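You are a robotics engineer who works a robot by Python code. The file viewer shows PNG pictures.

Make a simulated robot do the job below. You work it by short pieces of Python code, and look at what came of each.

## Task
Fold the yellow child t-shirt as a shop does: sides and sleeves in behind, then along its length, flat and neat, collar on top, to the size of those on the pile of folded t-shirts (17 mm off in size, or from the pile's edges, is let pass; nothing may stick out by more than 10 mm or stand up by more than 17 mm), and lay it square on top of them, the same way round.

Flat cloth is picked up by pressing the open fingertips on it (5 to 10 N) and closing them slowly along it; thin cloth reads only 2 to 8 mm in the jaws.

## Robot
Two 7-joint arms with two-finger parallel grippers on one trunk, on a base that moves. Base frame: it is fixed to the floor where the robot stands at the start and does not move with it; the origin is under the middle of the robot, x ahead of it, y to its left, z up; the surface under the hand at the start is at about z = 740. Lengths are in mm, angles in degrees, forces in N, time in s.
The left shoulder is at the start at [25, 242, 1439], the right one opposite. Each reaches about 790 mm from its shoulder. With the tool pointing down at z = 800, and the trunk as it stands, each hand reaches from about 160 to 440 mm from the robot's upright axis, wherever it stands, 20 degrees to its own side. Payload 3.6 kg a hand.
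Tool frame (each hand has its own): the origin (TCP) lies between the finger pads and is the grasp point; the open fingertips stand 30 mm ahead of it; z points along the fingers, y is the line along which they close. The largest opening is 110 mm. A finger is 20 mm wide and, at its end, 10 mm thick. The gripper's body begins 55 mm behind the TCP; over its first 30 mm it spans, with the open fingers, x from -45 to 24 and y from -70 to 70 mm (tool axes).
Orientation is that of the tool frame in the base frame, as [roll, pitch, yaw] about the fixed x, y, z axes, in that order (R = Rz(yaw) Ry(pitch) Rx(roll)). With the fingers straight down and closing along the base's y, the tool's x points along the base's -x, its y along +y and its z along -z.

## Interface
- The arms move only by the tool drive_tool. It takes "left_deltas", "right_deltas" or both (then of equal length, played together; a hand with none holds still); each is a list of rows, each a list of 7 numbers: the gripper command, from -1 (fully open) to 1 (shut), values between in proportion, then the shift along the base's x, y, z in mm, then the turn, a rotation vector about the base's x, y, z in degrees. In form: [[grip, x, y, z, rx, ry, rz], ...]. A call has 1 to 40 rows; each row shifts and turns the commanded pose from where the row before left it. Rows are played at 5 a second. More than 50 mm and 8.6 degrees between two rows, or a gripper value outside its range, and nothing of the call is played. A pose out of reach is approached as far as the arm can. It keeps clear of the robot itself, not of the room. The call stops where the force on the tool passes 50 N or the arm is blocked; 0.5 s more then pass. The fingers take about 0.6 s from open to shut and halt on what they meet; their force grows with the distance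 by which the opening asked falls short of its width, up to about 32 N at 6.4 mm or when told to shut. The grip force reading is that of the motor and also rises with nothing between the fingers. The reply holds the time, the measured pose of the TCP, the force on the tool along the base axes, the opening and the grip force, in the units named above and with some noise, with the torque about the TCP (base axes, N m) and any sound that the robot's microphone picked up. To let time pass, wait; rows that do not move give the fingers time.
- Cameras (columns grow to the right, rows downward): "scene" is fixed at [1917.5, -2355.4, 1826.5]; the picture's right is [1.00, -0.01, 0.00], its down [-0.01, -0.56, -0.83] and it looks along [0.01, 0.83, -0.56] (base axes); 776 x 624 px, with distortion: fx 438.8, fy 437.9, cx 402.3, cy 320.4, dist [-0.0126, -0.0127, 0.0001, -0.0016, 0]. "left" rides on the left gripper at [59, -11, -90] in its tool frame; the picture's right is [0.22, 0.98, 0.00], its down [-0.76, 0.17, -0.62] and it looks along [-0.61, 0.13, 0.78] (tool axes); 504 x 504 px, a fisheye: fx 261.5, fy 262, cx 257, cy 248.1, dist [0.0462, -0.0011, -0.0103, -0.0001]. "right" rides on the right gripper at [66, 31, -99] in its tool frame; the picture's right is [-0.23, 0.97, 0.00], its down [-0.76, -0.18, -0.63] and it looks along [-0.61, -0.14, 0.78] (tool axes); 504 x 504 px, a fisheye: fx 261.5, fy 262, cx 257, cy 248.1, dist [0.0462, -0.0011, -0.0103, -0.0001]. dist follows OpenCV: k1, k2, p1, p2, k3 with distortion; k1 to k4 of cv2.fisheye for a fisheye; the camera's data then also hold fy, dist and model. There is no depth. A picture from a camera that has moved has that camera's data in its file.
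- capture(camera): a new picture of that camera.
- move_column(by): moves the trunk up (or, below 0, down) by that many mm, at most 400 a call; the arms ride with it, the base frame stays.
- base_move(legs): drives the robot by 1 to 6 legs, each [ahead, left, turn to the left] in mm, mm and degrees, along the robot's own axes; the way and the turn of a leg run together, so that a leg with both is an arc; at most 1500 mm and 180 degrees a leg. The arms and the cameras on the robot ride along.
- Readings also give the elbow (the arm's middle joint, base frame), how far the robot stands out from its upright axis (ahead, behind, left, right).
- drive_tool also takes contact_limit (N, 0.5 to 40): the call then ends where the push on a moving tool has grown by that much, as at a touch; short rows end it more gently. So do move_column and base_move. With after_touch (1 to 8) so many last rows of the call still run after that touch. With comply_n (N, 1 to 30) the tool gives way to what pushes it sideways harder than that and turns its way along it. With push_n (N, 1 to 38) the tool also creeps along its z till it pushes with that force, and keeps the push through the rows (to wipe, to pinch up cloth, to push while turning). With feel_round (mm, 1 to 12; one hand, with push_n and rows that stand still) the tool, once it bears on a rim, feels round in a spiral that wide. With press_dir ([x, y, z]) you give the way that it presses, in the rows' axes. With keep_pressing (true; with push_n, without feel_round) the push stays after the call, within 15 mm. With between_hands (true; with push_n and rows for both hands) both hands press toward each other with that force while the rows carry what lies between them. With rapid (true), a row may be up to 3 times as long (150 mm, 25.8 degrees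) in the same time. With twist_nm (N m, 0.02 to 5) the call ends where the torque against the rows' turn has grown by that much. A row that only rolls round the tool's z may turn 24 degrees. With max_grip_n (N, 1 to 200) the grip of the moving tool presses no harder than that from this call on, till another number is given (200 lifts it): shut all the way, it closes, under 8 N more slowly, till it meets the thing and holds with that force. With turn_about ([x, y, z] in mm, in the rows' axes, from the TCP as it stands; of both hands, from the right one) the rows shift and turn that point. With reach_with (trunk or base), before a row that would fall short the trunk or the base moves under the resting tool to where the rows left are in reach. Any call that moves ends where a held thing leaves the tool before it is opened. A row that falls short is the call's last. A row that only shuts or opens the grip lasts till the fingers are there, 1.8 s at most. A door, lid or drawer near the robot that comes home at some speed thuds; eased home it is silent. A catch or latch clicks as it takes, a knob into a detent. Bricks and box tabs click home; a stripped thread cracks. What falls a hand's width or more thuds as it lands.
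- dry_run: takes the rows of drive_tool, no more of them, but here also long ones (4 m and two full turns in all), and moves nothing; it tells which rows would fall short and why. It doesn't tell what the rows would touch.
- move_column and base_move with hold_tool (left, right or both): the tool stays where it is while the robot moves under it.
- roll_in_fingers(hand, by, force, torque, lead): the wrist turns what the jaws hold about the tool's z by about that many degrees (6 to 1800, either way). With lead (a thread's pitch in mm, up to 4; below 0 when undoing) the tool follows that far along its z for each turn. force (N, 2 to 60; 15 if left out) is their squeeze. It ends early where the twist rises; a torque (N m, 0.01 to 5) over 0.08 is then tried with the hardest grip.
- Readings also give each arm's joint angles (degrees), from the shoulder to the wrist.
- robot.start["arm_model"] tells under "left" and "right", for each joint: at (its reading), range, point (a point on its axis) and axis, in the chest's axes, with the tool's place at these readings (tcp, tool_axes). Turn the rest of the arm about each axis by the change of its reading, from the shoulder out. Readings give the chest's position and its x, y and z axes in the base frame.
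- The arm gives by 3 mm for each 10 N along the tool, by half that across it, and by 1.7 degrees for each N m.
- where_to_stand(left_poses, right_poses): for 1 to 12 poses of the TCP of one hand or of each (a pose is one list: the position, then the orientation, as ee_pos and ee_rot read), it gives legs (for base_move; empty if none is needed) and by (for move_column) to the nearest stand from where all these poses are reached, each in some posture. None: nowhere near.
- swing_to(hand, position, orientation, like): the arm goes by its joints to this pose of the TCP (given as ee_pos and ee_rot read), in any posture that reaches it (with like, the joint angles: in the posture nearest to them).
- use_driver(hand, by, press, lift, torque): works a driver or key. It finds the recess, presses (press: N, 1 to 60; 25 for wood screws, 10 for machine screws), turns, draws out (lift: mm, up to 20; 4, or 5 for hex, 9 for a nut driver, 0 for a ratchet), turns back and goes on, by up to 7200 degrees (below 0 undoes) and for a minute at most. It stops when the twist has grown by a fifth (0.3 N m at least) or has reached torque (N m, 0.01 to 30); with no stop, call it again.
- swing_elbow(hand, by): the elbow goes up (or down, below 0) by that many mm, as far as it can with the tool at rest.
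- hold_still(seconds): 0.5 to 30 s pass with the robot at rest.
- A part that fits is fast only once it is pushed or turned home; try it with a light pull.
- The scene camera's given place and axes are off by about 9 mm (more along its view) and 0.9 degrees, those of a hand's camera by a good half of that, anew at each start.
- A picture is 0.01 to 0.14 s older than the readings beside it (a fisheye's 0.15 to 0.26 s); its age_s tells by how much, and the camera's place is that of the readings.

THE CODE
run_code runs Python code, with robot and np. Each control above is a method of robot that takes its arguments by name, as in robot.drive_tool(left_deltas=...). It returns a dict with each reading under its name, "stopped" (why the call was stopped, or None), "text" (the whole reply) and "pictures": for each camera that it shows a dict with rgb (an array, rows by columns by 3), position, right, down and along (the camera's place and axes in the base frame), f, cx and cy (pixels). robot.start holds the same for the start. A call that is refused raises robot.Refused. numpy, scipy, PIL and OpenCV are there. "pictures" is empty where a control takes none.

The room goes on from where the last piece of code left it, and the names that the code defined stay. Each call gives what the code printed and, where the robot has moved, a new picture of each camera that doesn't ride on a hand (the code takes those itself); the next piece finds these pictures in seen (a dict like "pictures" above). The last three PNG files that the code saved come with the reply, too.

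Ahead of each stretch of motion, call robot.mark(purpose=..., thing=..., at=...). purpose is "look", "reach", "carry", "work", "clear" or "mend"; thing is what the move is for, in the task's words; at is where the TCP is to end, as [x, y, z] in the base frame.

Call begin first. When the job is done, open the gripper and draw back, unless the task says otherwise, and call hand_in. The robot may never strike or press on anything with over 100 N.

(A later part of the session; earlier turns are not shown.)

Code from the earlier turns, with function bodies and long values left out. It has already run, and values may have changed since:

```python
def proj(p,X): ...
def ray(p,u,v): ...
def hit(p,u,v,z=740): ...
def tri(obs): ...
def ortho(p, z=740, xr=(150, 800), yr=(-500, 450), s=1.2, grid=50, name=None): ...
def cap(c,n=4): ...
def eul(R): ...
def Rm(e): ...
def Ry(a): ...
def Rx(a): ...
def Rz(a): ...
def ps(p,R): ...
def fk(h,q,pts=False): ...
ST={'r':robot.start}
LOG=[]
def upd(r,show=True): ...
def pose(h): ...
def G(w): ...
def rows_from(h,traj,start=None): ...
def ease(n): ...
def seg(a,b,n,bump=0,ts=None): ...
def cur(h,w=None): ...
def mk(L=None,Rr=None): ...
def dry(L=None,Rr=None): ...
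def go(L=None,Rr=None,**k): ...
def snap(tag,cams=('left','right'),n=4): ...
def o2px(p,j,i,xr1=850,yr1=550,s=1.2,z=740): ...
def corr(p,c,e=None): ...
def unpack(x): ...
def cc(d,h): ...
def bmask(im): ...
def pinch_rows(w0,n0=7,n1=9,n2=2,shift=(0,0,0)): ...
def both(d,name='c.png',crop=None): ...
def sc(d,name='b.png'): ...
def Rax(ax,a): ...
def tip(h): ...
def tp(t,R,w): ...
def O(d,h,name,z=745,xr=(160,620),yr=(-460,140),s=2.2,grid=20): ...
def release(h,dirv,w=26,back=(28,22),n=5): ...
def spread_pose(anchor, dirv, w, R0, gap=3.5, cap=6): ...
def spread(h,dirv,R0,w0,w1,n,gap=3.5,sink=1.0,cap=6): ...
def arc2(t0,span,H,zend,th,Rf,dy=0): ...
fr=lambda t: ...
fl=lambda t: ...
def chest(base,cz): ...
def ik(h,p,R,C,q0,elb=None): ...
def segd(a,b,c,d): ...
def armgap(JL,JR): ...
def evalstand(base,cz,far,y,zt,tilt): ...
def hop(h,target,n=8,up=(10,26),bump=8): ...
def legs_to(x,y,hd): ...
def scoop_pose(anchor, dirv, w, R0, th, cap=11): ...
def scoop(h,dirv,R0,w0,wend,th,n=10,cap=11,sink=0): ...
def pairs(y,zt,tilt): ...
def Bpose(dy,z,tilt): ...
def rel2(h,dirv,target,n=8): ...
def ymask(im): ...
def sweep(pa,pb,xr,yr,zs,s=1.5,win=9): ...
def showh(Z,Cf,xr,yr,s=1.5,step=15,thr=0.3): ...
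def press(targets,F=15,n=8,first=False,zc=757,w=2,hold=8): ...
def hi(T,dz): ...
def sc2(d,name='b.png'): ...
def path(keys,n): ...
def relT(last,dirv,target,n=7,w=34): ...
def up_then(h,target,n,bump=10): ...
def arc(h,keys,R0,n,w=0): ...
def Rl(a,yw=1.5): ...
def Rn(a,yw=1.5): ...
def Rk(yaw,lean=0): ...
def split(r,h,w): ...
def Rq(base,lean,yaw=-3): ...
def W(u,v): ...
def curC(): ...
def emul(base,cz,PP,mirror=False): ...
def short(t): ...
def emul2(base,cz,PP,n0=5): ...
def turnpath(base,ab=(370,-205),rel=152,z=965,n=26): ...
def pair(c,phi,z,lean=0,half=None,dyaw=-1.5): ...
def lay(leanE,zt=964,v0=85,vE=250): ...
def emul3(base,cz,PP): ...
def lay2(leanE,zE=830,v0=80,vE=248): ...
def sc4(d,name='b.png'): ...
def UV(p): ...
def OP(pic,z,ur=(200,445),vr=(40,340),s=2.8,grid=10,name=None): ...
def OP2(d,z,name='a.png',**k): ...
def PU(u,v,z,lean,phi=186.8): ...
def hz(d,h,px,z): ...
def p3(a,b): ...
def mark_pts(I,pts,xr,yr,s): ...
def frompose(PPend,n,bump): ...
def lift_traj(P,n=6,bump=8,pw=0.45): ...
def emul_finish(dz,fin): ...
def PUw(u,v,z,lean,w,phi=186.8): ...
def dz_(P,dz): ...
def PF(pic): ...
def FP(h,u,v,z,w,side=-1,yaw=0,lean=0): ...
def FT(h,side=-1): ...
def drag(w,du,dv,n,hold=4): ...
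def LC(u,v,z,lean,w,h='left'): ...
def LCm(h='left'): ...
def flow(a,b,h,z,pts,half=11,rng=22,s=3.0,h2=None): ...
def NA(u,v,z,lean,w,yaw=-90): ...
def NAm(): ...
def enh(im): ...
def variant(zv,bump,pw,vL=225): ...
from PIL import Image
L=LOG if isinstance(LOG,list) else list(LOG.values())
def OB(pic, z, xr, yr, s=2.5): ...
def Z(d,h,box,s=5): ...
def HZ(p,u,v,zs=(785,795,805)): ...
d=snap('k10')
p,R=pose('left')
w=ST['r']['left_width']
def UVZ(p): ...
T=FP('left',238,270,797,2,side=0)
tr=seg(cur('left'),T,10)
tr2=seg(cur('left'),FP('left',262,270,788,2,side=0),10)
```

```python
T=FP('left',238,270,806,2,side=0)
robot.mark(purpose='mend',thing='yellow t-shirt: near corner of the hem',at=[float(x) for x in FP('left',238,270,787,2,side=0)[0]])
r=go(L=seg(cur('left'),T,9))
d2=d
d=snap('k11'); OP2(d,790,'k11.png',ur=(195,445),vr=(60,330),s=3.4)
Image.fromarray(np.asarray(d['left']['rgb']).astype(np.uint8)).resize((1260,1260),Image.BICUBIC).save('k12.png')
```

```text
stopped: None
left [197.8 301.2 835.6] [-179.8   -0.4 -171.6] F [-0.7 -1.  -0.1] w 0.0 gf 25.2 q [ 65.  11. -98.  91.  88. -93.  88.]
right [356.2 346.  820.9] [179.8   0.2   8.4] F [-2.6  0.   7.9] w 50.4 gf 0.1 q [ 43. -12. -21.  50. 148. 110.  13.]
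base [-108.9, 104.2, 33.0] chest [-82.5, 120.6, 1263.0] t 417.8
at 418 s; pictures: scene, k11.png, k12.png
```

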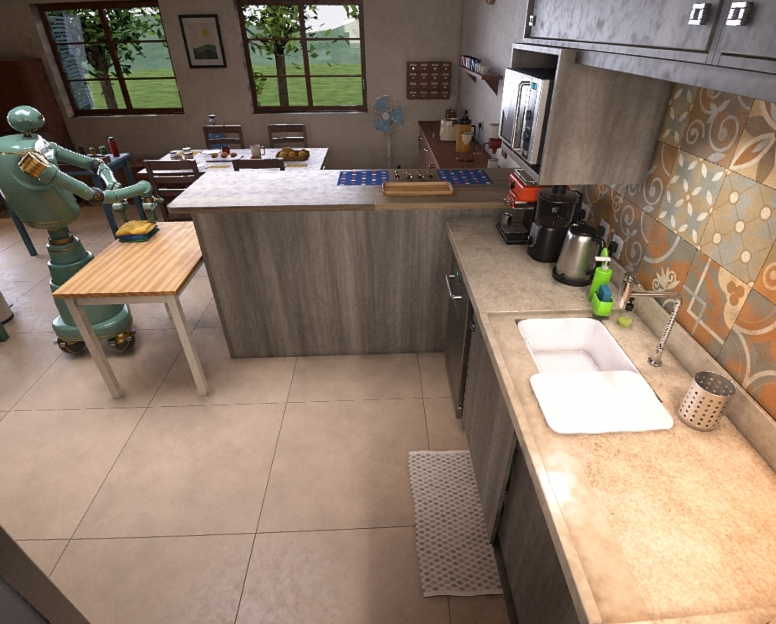

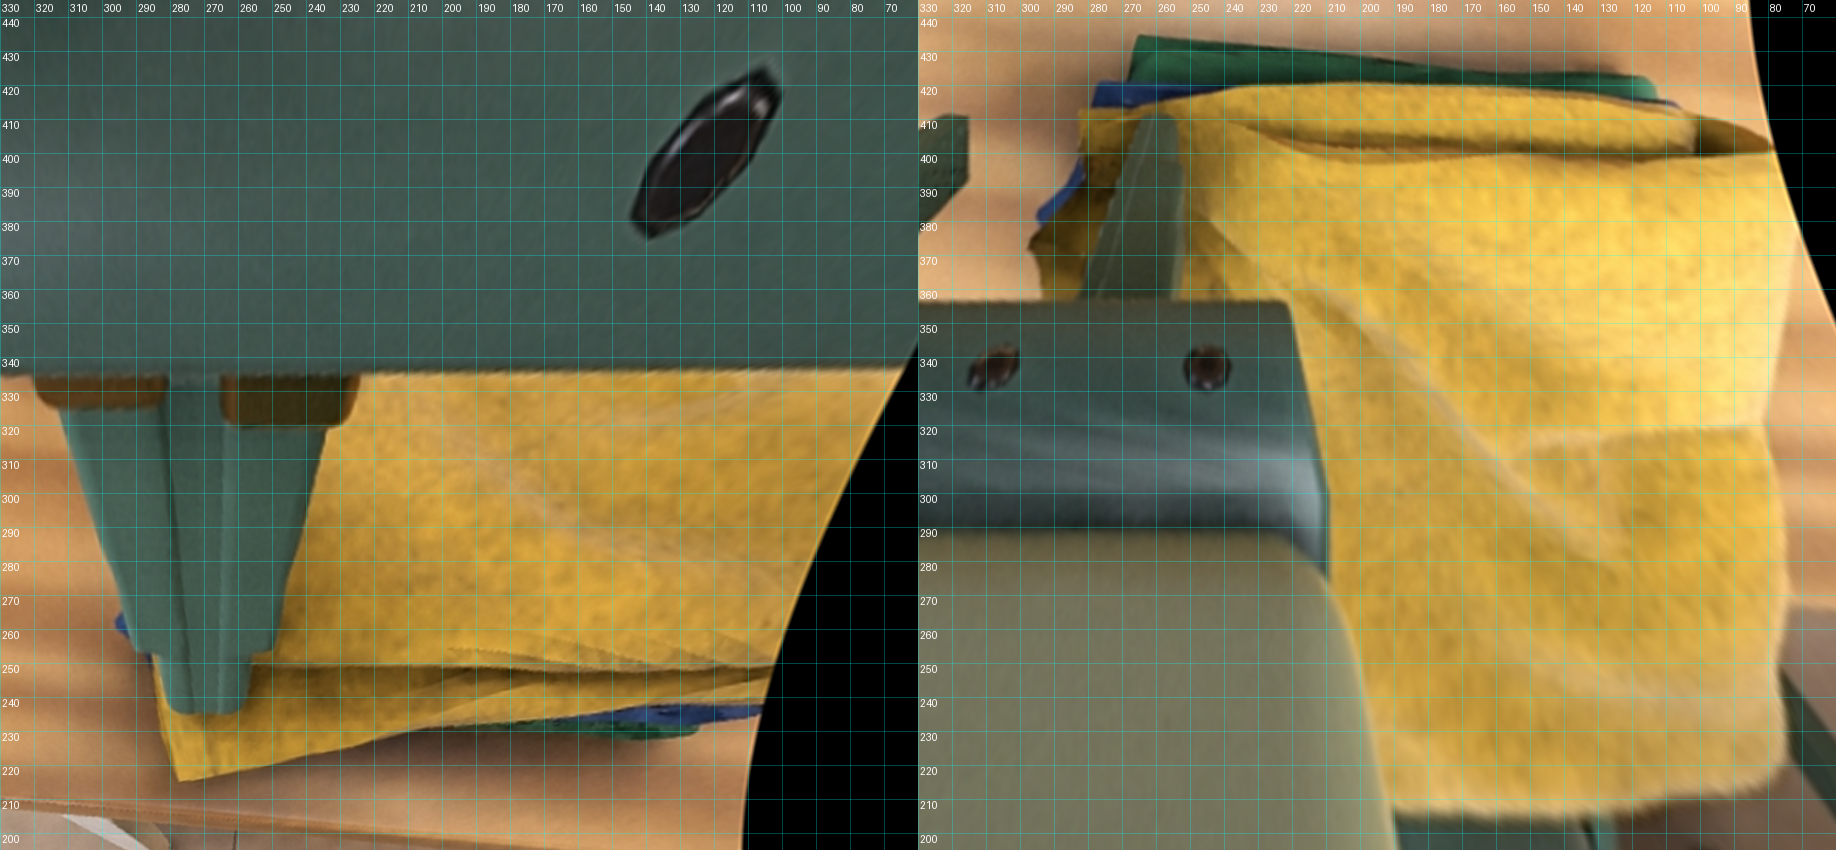

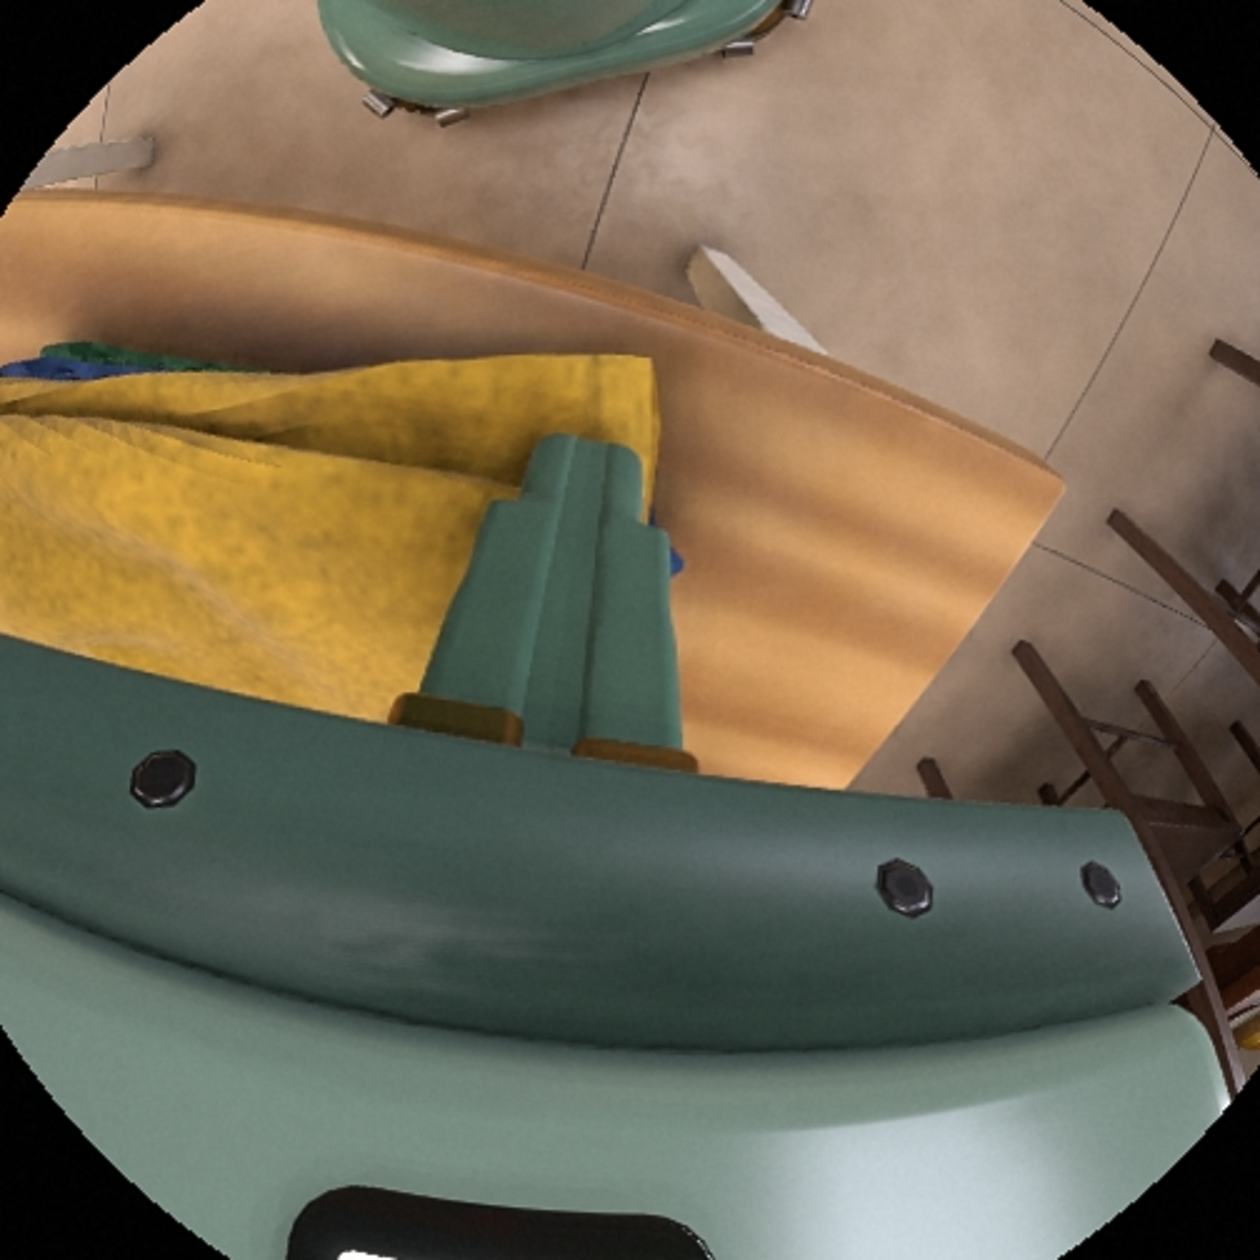

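```python
robot.mark(purpose='mend',thing='yellow t-shirt: near corner of the hem',at=[float(x) for x in FP('left',251,269,787,6,side=0)[0]])
r=go(L=seg(cur('left',6),FP('left',239,269,790,6,side=0),3))
r=upd(robot.drive_tool(left_deltas=drag(6,12,0,7,5),push_n=5))
print(FT('left',0))
d3=d
d=snap('k13'); 
a=np.array(OP(cc(d3,'left'),788,ur=(195,345),vr=(90,330),s=3.8)); b=np.array(OP(cc(d,'left'),788,ur=(195,345),vr=(90,330),s=3.8))
Image.fromarray(np.hstack([a,b])).save('k13.png')
Image.fromarray(np.asarray(d['left']['rgb']).astype(np.uint8)).resize((1260,1260),Image.BICUBIC).crop((0,200,1000,900)).save('k14.png')
```

```text
stopped: None
left [197.6 300.4 819.8] [ 179.8    0.2 -172. ] F [-0.6 -0.6  0.8] w 5.9 gf 0.1 q [ 63.  11. -99.  89.  85. -91.  87.]
right [356.1 346.  821. ] [179.8   0.2   8.4] F [-2.3  0.2  7.3] w 50.4 gf 0.0 q [ 43. -12. -21.  50. 148. 110.  13.]
base [-108.9, 104.2, 33.0] chest [-82.7, 120.6, 1263.0] t 418.9
stopped: None
left [208.7 301.1 818.2] [ 179.8    0.  -171.9] F [-3.2 -0.8  5.7] w 5.9 gf 0.1 q [ 63.   9. -98.  86.  86. -91.  85.]
right [356.3 346.2 821. ] [179.7   0.1   8.5] F [-1.8 -0.7  6.9] w 50.4 gf 0.5 q [ 43. -12. -21.  50. 148. 110.  13.]
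base [-108.9, 104.2, 33.0] chest [-83.5, 120.5, 1263.0] t 421.7
[250.  267.9 788.2]
at 422 s; pictures: scene, k13.png, k14.png
```

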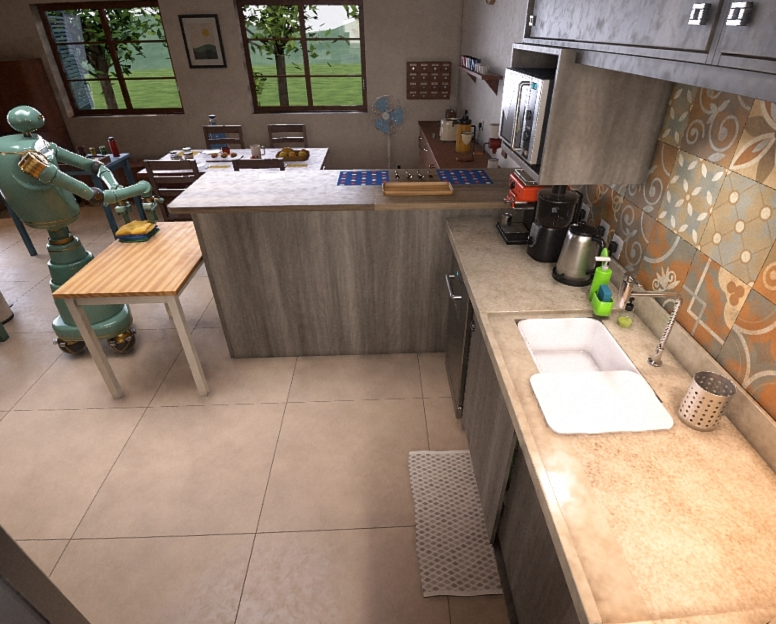

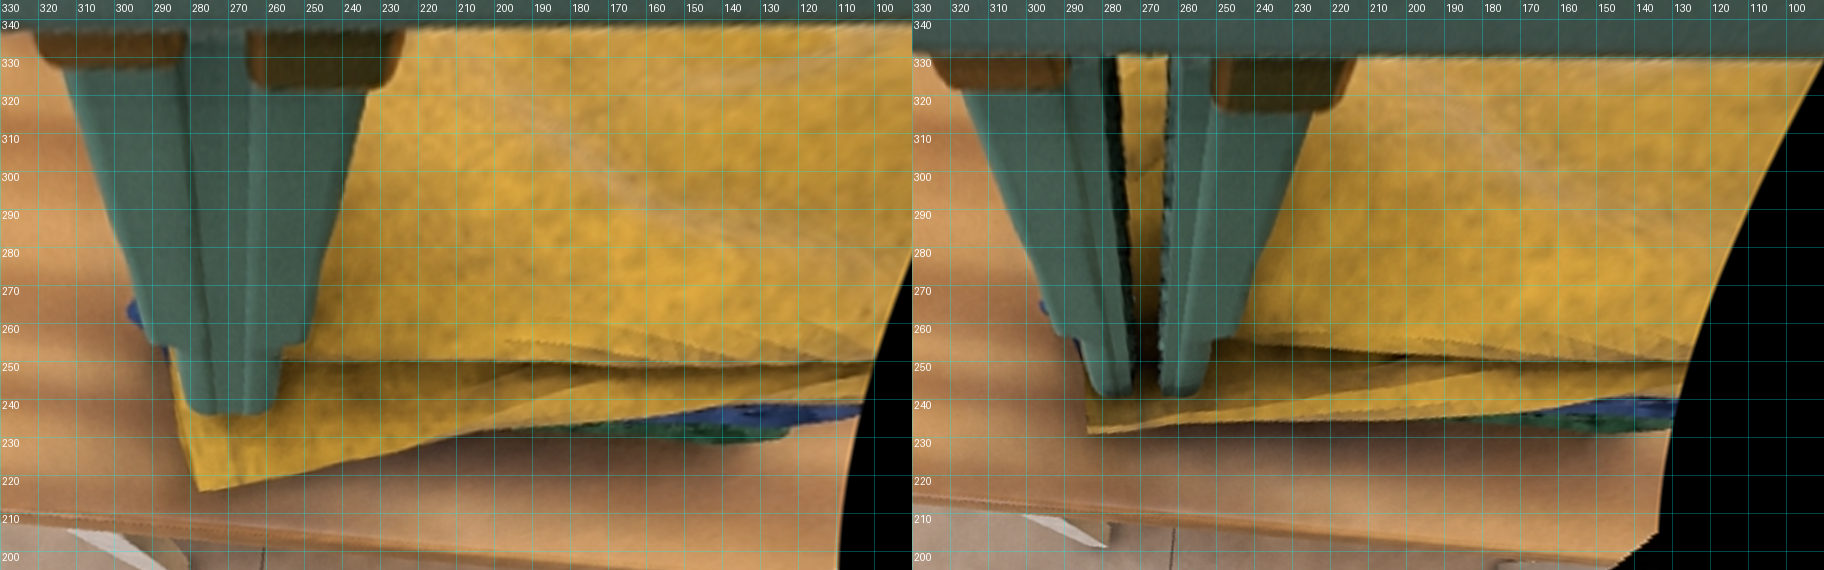

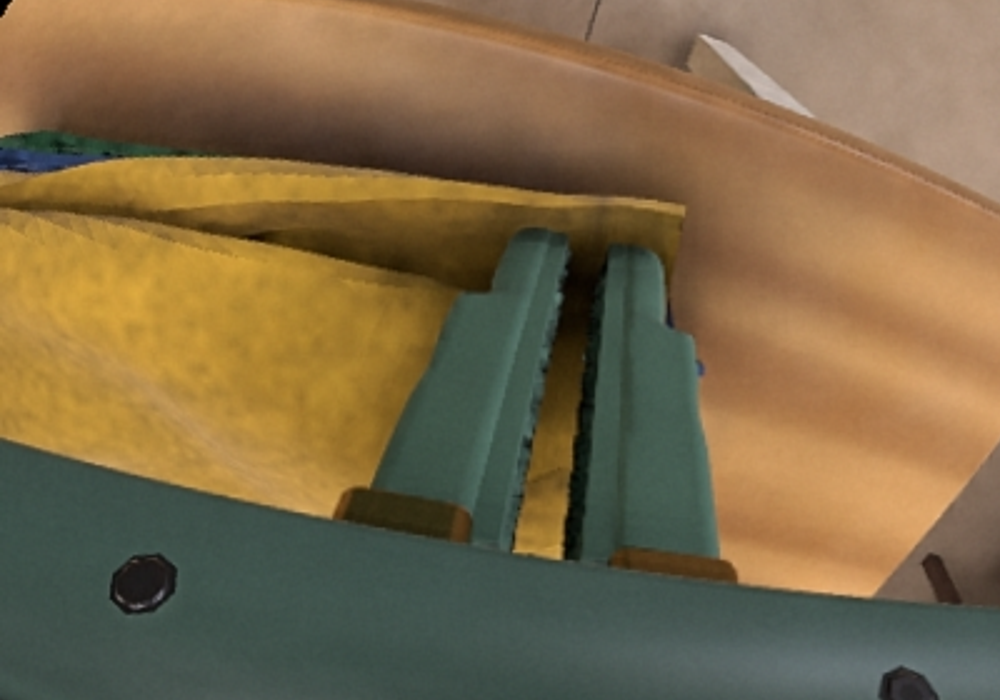

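```python
robot.mark(purpose='mend',thing='yellow t-shirt: near corner of the hem',at=[float(x) for x in FP('left',256,268,788,6,side=0)[0]])
r=upd(robot.drive_tool(left_deltas=drag(6,6.5,0,4,1),push_n=5))
print(FT('left',0))
d4=snap('k15')
robot.mark(purpose='reach',thing='yellow t-shirt: near shoulder',at=[float(x) for x in FP('left',262,262,815,6,side=0)[0]])
r=go(L=seg(cur('left',6),FP('left',256,266,818,6,side=0),4))
d=snap('k16')
a=np.array(OP(cc(d4,'left'),788,ur=(195,345),vr=(90,330),s=3.8)); b=np.array(OP(cc(d,'left'),788,ur=(195,345),vr=(90,330),s=3.8))
Image.fromarray(np.hstack([a,b])).save('k15.png')
Image.fromarray(np.hstack([d['left']['rgb'],d['right']['rgb']]).astype(np.uint8)).resize((2016,1008),Image.BICUBIC).save('k16.png')
```

```text
stopped: None
left [215.4 301.7 818.5] [ 179.8    0.  -171.9] F [-2.6 -0.6  3.9] w 5.9 gf 0.1 q [ 63.   8. -98.  84.  86. -91.  84.]
right [356.3 346.4 820.7] [179.7   0.1   8.5] F [-1.8 -0.6  7.8] w 50.4 gf 0.1 q [ 43. -12. -21.  50. 148. 110.  13.]
base [-108.9, 104.2, 33.0] chest [-83.1, 120.6, 1262.9] t 423.2
[256.7 267.6 788.5]
stopped: None
left [215.2 301.3 846.4] [ 179.8    0.1 -171.8] F [-0.5 -1.  -0.3] w 5.9 gf 0.0 q [ 66.   9. -97.  88.  89. -94.  87.]
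right [356.4 346.5 820.7] [179.7   0.2   8.5] F [-2.  -0.6  7.8] w 50.7 gf 0.5 q [ 43. -12. -21.  50. 148. 110.  13.]
base [-108.9, 104.2, 33.0] chest [-82.6, 120.5, 1262.8] t 424.2
at 424 s; pictures: scene, k15.png
```

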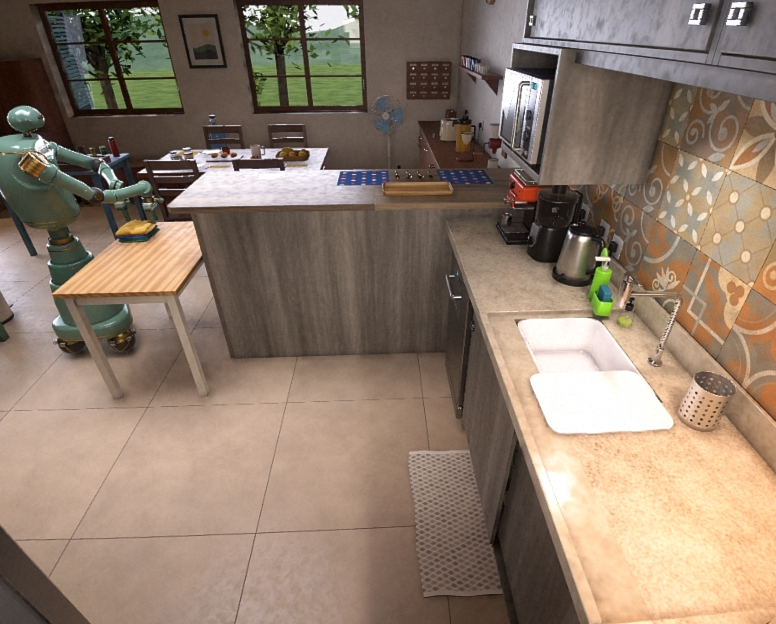

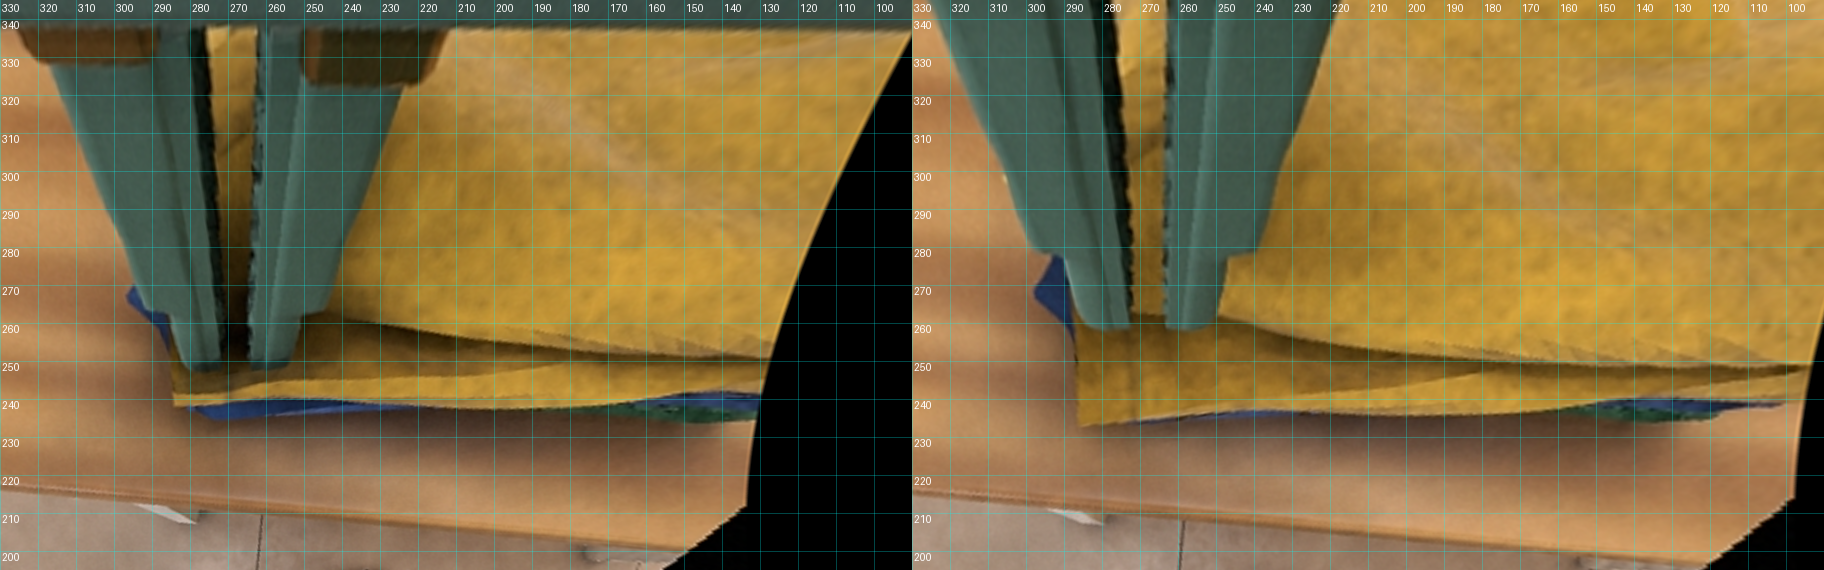

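View /workdir/runs/start0/k16.png

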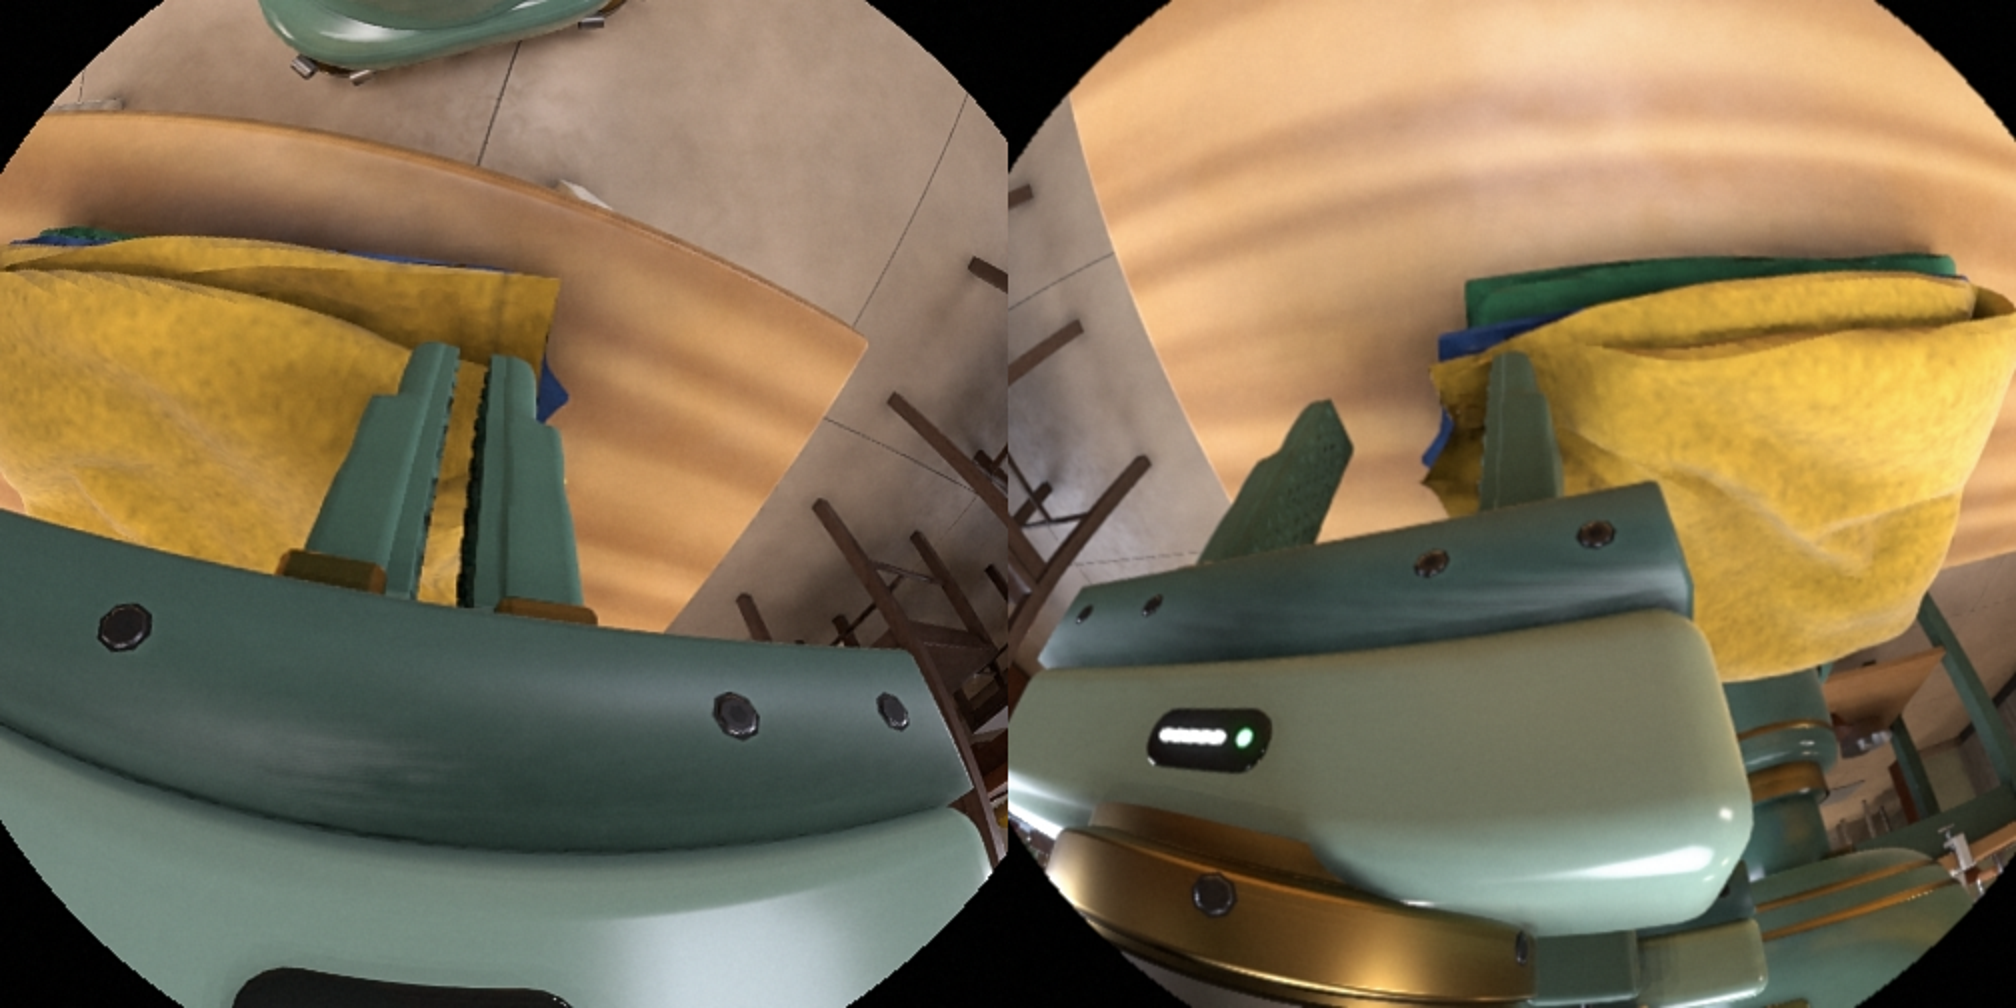

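```python
T=LC(268,291,808,40,26)
robot.mark(purpose='reach',thing='yellow t-shirt: near shoulder',at=[float(x) for x in LC(268,262,795,40,26)[0]])
tr=seg(cur('left',6),T,8,bump=6)
print(short(robot.dry_run(**mk(L=tr))['text']))
r=go(L=tr)
d5=d
d=snap('k17')
a=np.array(OP(cc(d,'left'),788,ur=(215,365),vr=(150,330),s=5)); b=np.array(OP(cc(d,'left'),800,ur=(215,365),vr=(150,330),s=5))
Image.fromarray(np.hstack([a,b])).save('k17.png')
Image.fromarray(Z(d,'left',(60,80,360,330),5)).save('k18.png')
```

```text
OK
stopped: None
left [222.4 335.9 839.7] [-139.7    0.3 -171.5] F [-0.4 -1.3 -0.5] w 26.0 gf 0.0 q [ 52.  23. -76.  78. 112. -73.  35.]
right [356.4 346.5 820.7] [179.7   0.1   8.5] F [-1.5 -0.4  7.8] w 50.4 gf 0.0 q [ 43. -12. -21.  50. 148. 110.  13.]
base [-108.9, 104.2, 33.0] chest [-82.6, 120.6, 1262.8] t 426.2
at 426 s; pictures: scene, k17.png, k18.png
```

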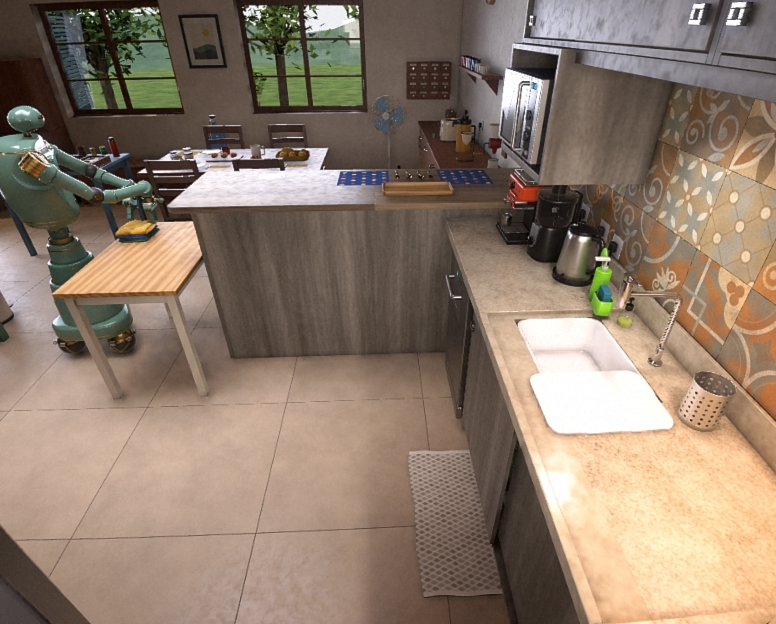

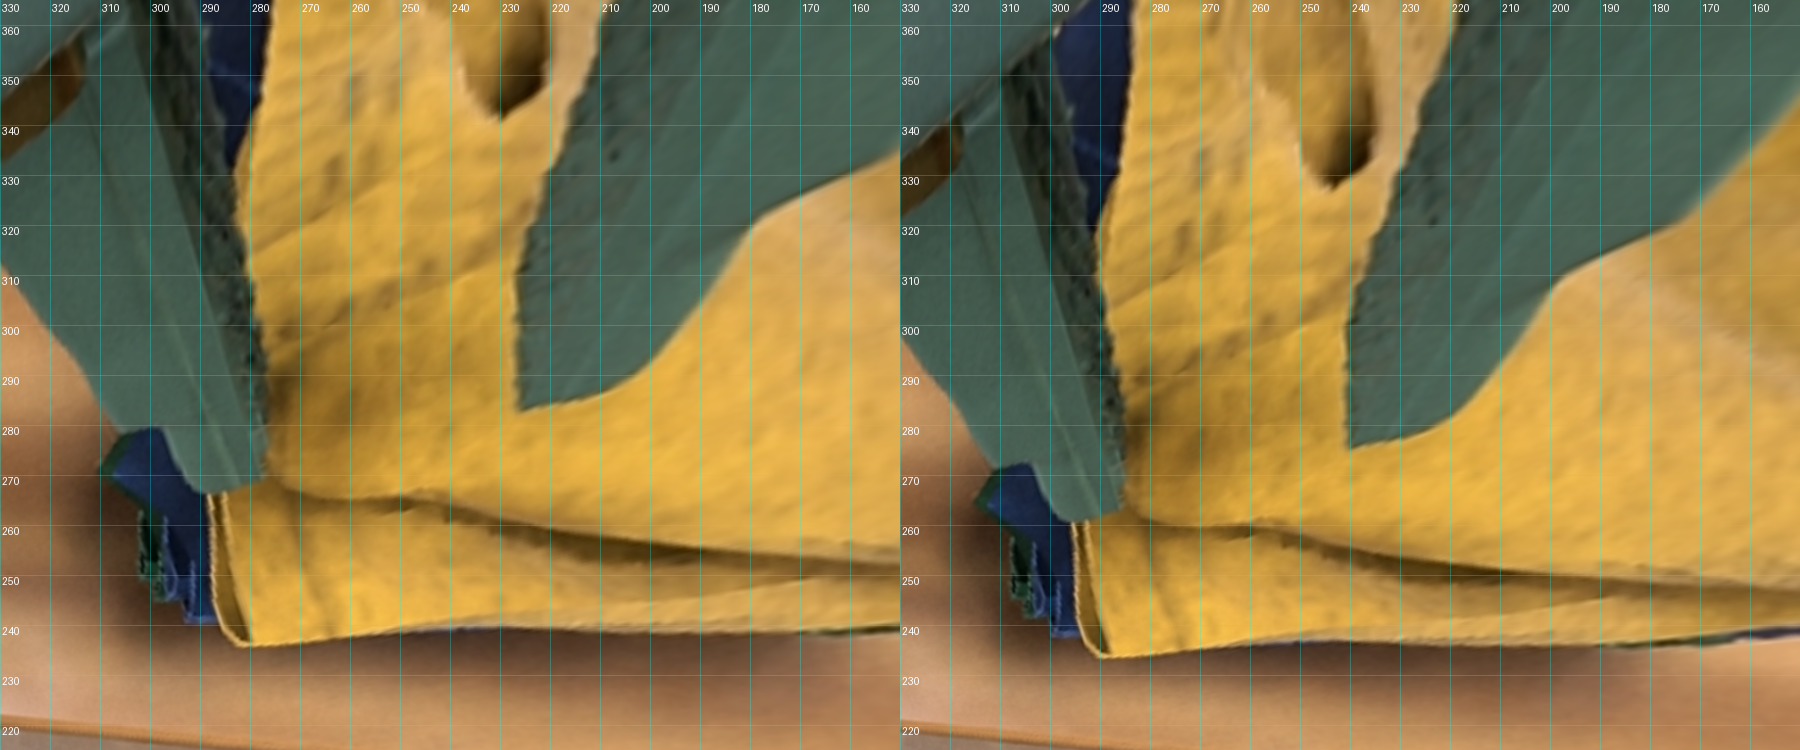

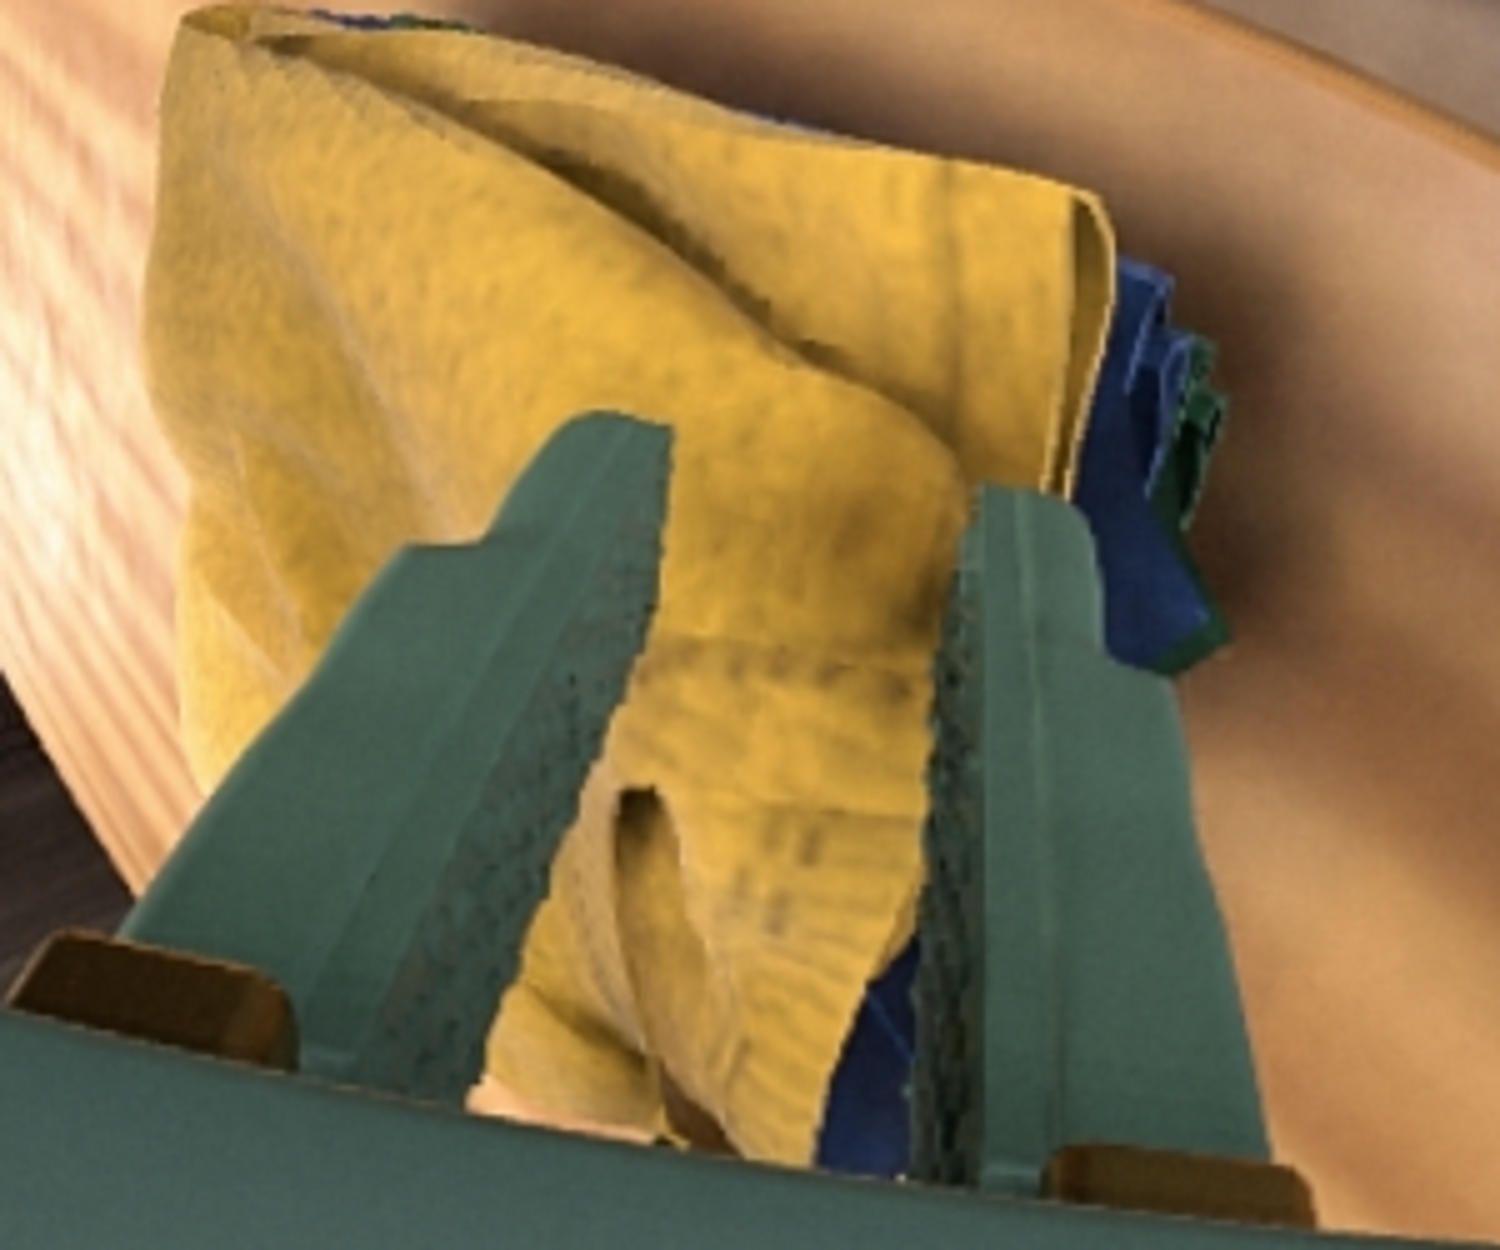

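```python
tr=seg(cur('left'),LC(266,283,792,32,44),5)
print(short(robot.dry_run(**mk(L=tr+[LC(268,262,792,32,44)]))['text']))
r=go(L=tr)
print(LCm())
d=snap('k19')
Image.fromarray(Z(d,'left',(90,60,390,310),5)).save('k19.png')
```

```text
OK
stopped: None
left [222.2 315.2 828.7] [-148.2   -0.3 -171.9] F [-0.6 -1.  -0.3] w 44.0 gf 0.0 q [ 54.  20. -81.  81. 102. -72.  47.]
right [356.4 346.5 820.7] [179.7   0.1   8.5] F [-1.7 -0.6  7.7] w 50.4 gf 0.6 q [ 43. -13. -21.  50. 148. 110.  13.]
base [-108.9, 104.2, 33.0] chest [-82.6, 120.6, 1262.8] t 427.6
[265.2 282.7 791.6]
at 428 s; pictures: scene, k19.png
```

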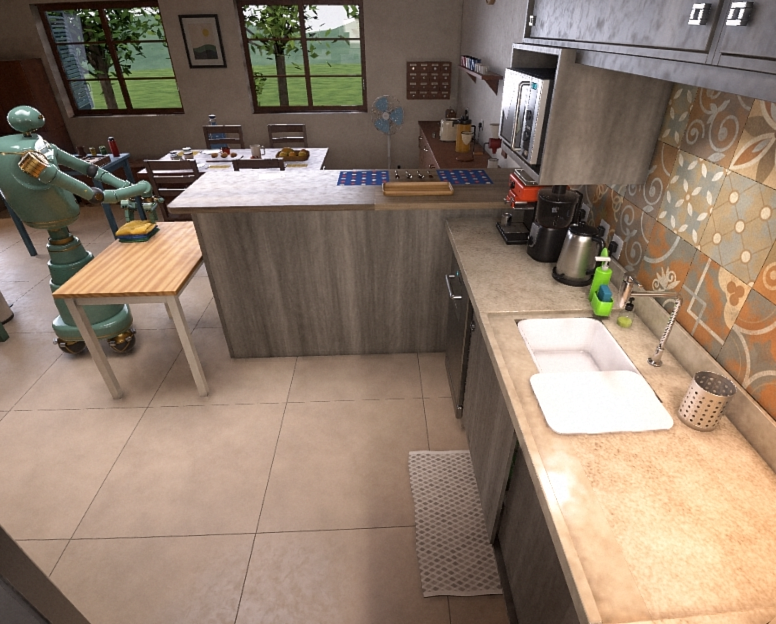

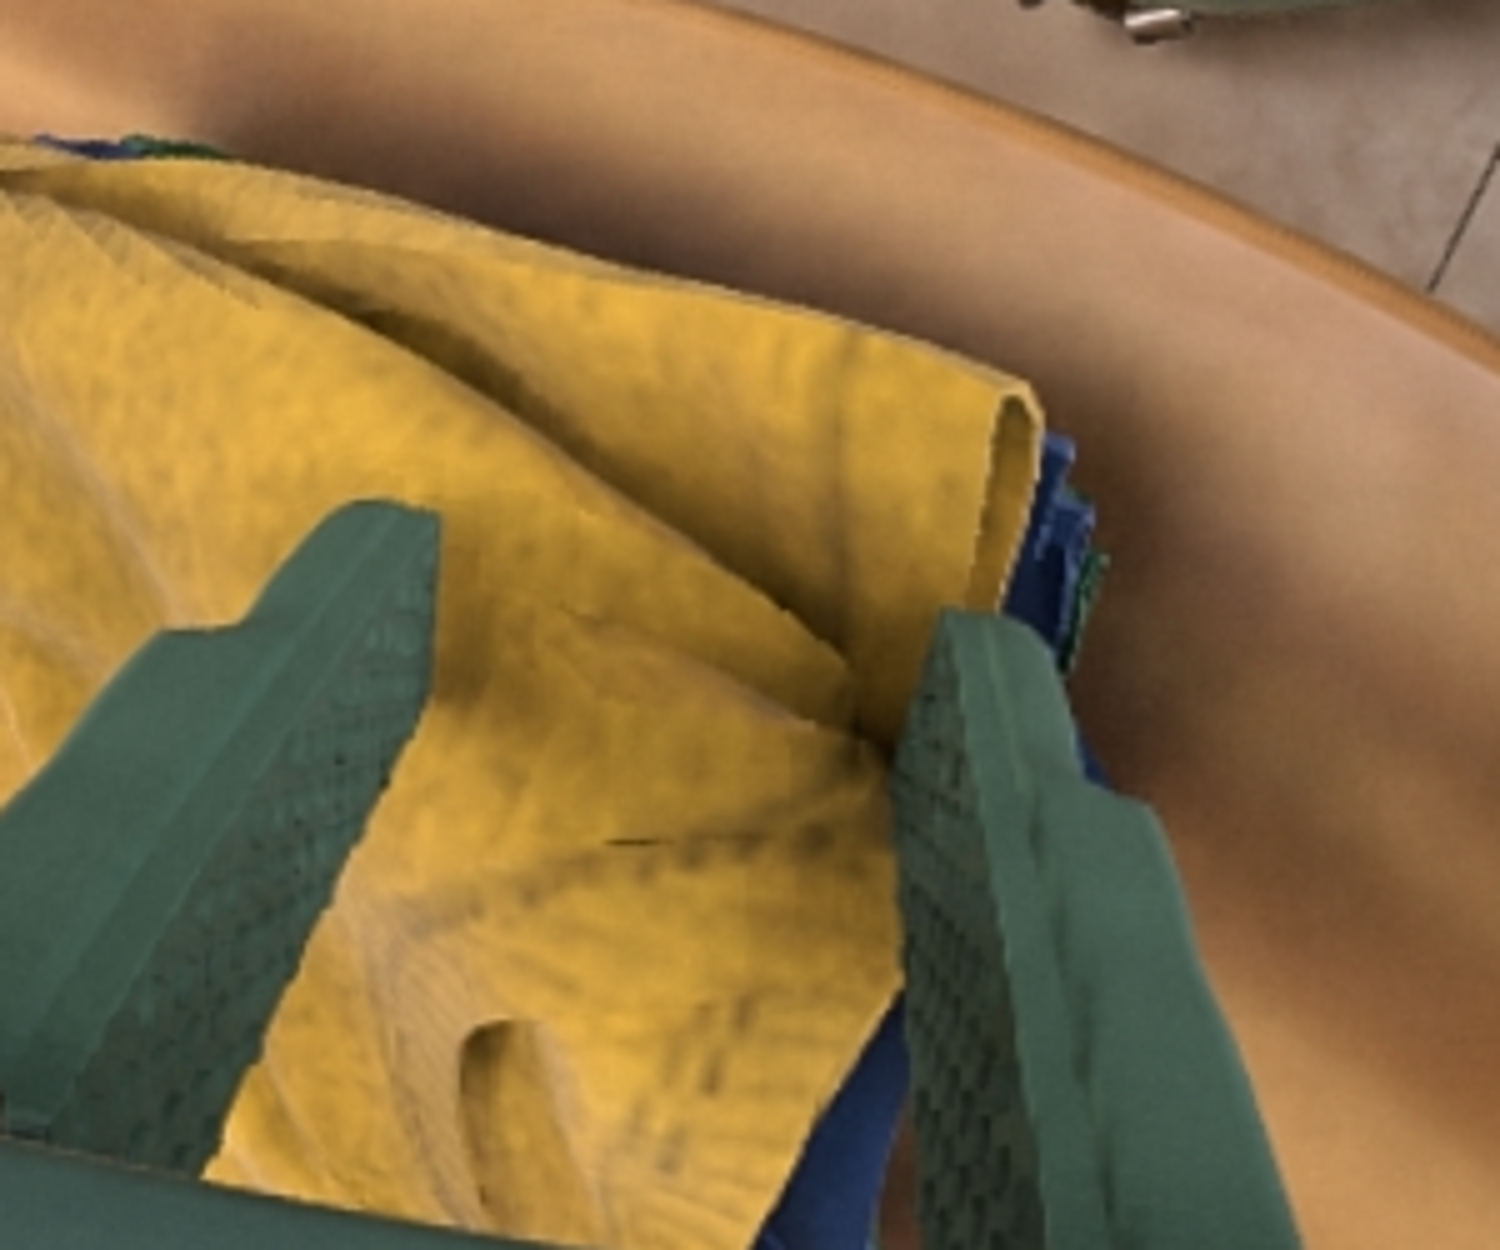

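```python
a=OP(cc(d,'left'),791,ur=(225,325),vr=(210,320),s=8)
a=np.array(a)
Image.fromarray(np.hstack([a,np.array(OP(cc(L[-2] if False else LOG[-2],'left'),797,ur=(225,325),vr=(210,320),s=8))])).save('k20.png')
pl=cc(d,'left'); print(UVZ(pl['position']))
for nm,(x,y) in dict(fn=(945,608),ff=(893,750),shc=(852,668),shc2=(862,735),flapedge=(968,605),loop=(1015,385)).items():
    print(nm,HZ(pl,90+x/5,60+y/5,(788,792,798)))
```

```text
[213.  323.1 894.2]
fn [[257.5, 282.1, 788.0], [255.8, 283.7, 792.0], [253.3, 286.0, 798.0]]
ff [[273.5, 281.0, 788.0], [271.2, 282.6, 792.0], [267.8, 285.0, 798.0]]
shc [[267.3, 274.5, 788.0], [265.2, 276.4, 792.0], [262.2, 279.1, 798.0]]
shc2 [[273.5, 277.4, 788.0], [271.3, 279.1, 792.0], [267.8, 281.7, 798.0]]
flapedge [[256.3, 284.2, 788.0], [254.7, 285.7, 792.0], [252.2, 287.9, 798.0]]
loop [[235.7, 282.6, 788.0], [234.9, 284.2, 792.0], [233.6, 286.4, 798.0]]
at 428 s; pictures: k20.png
```

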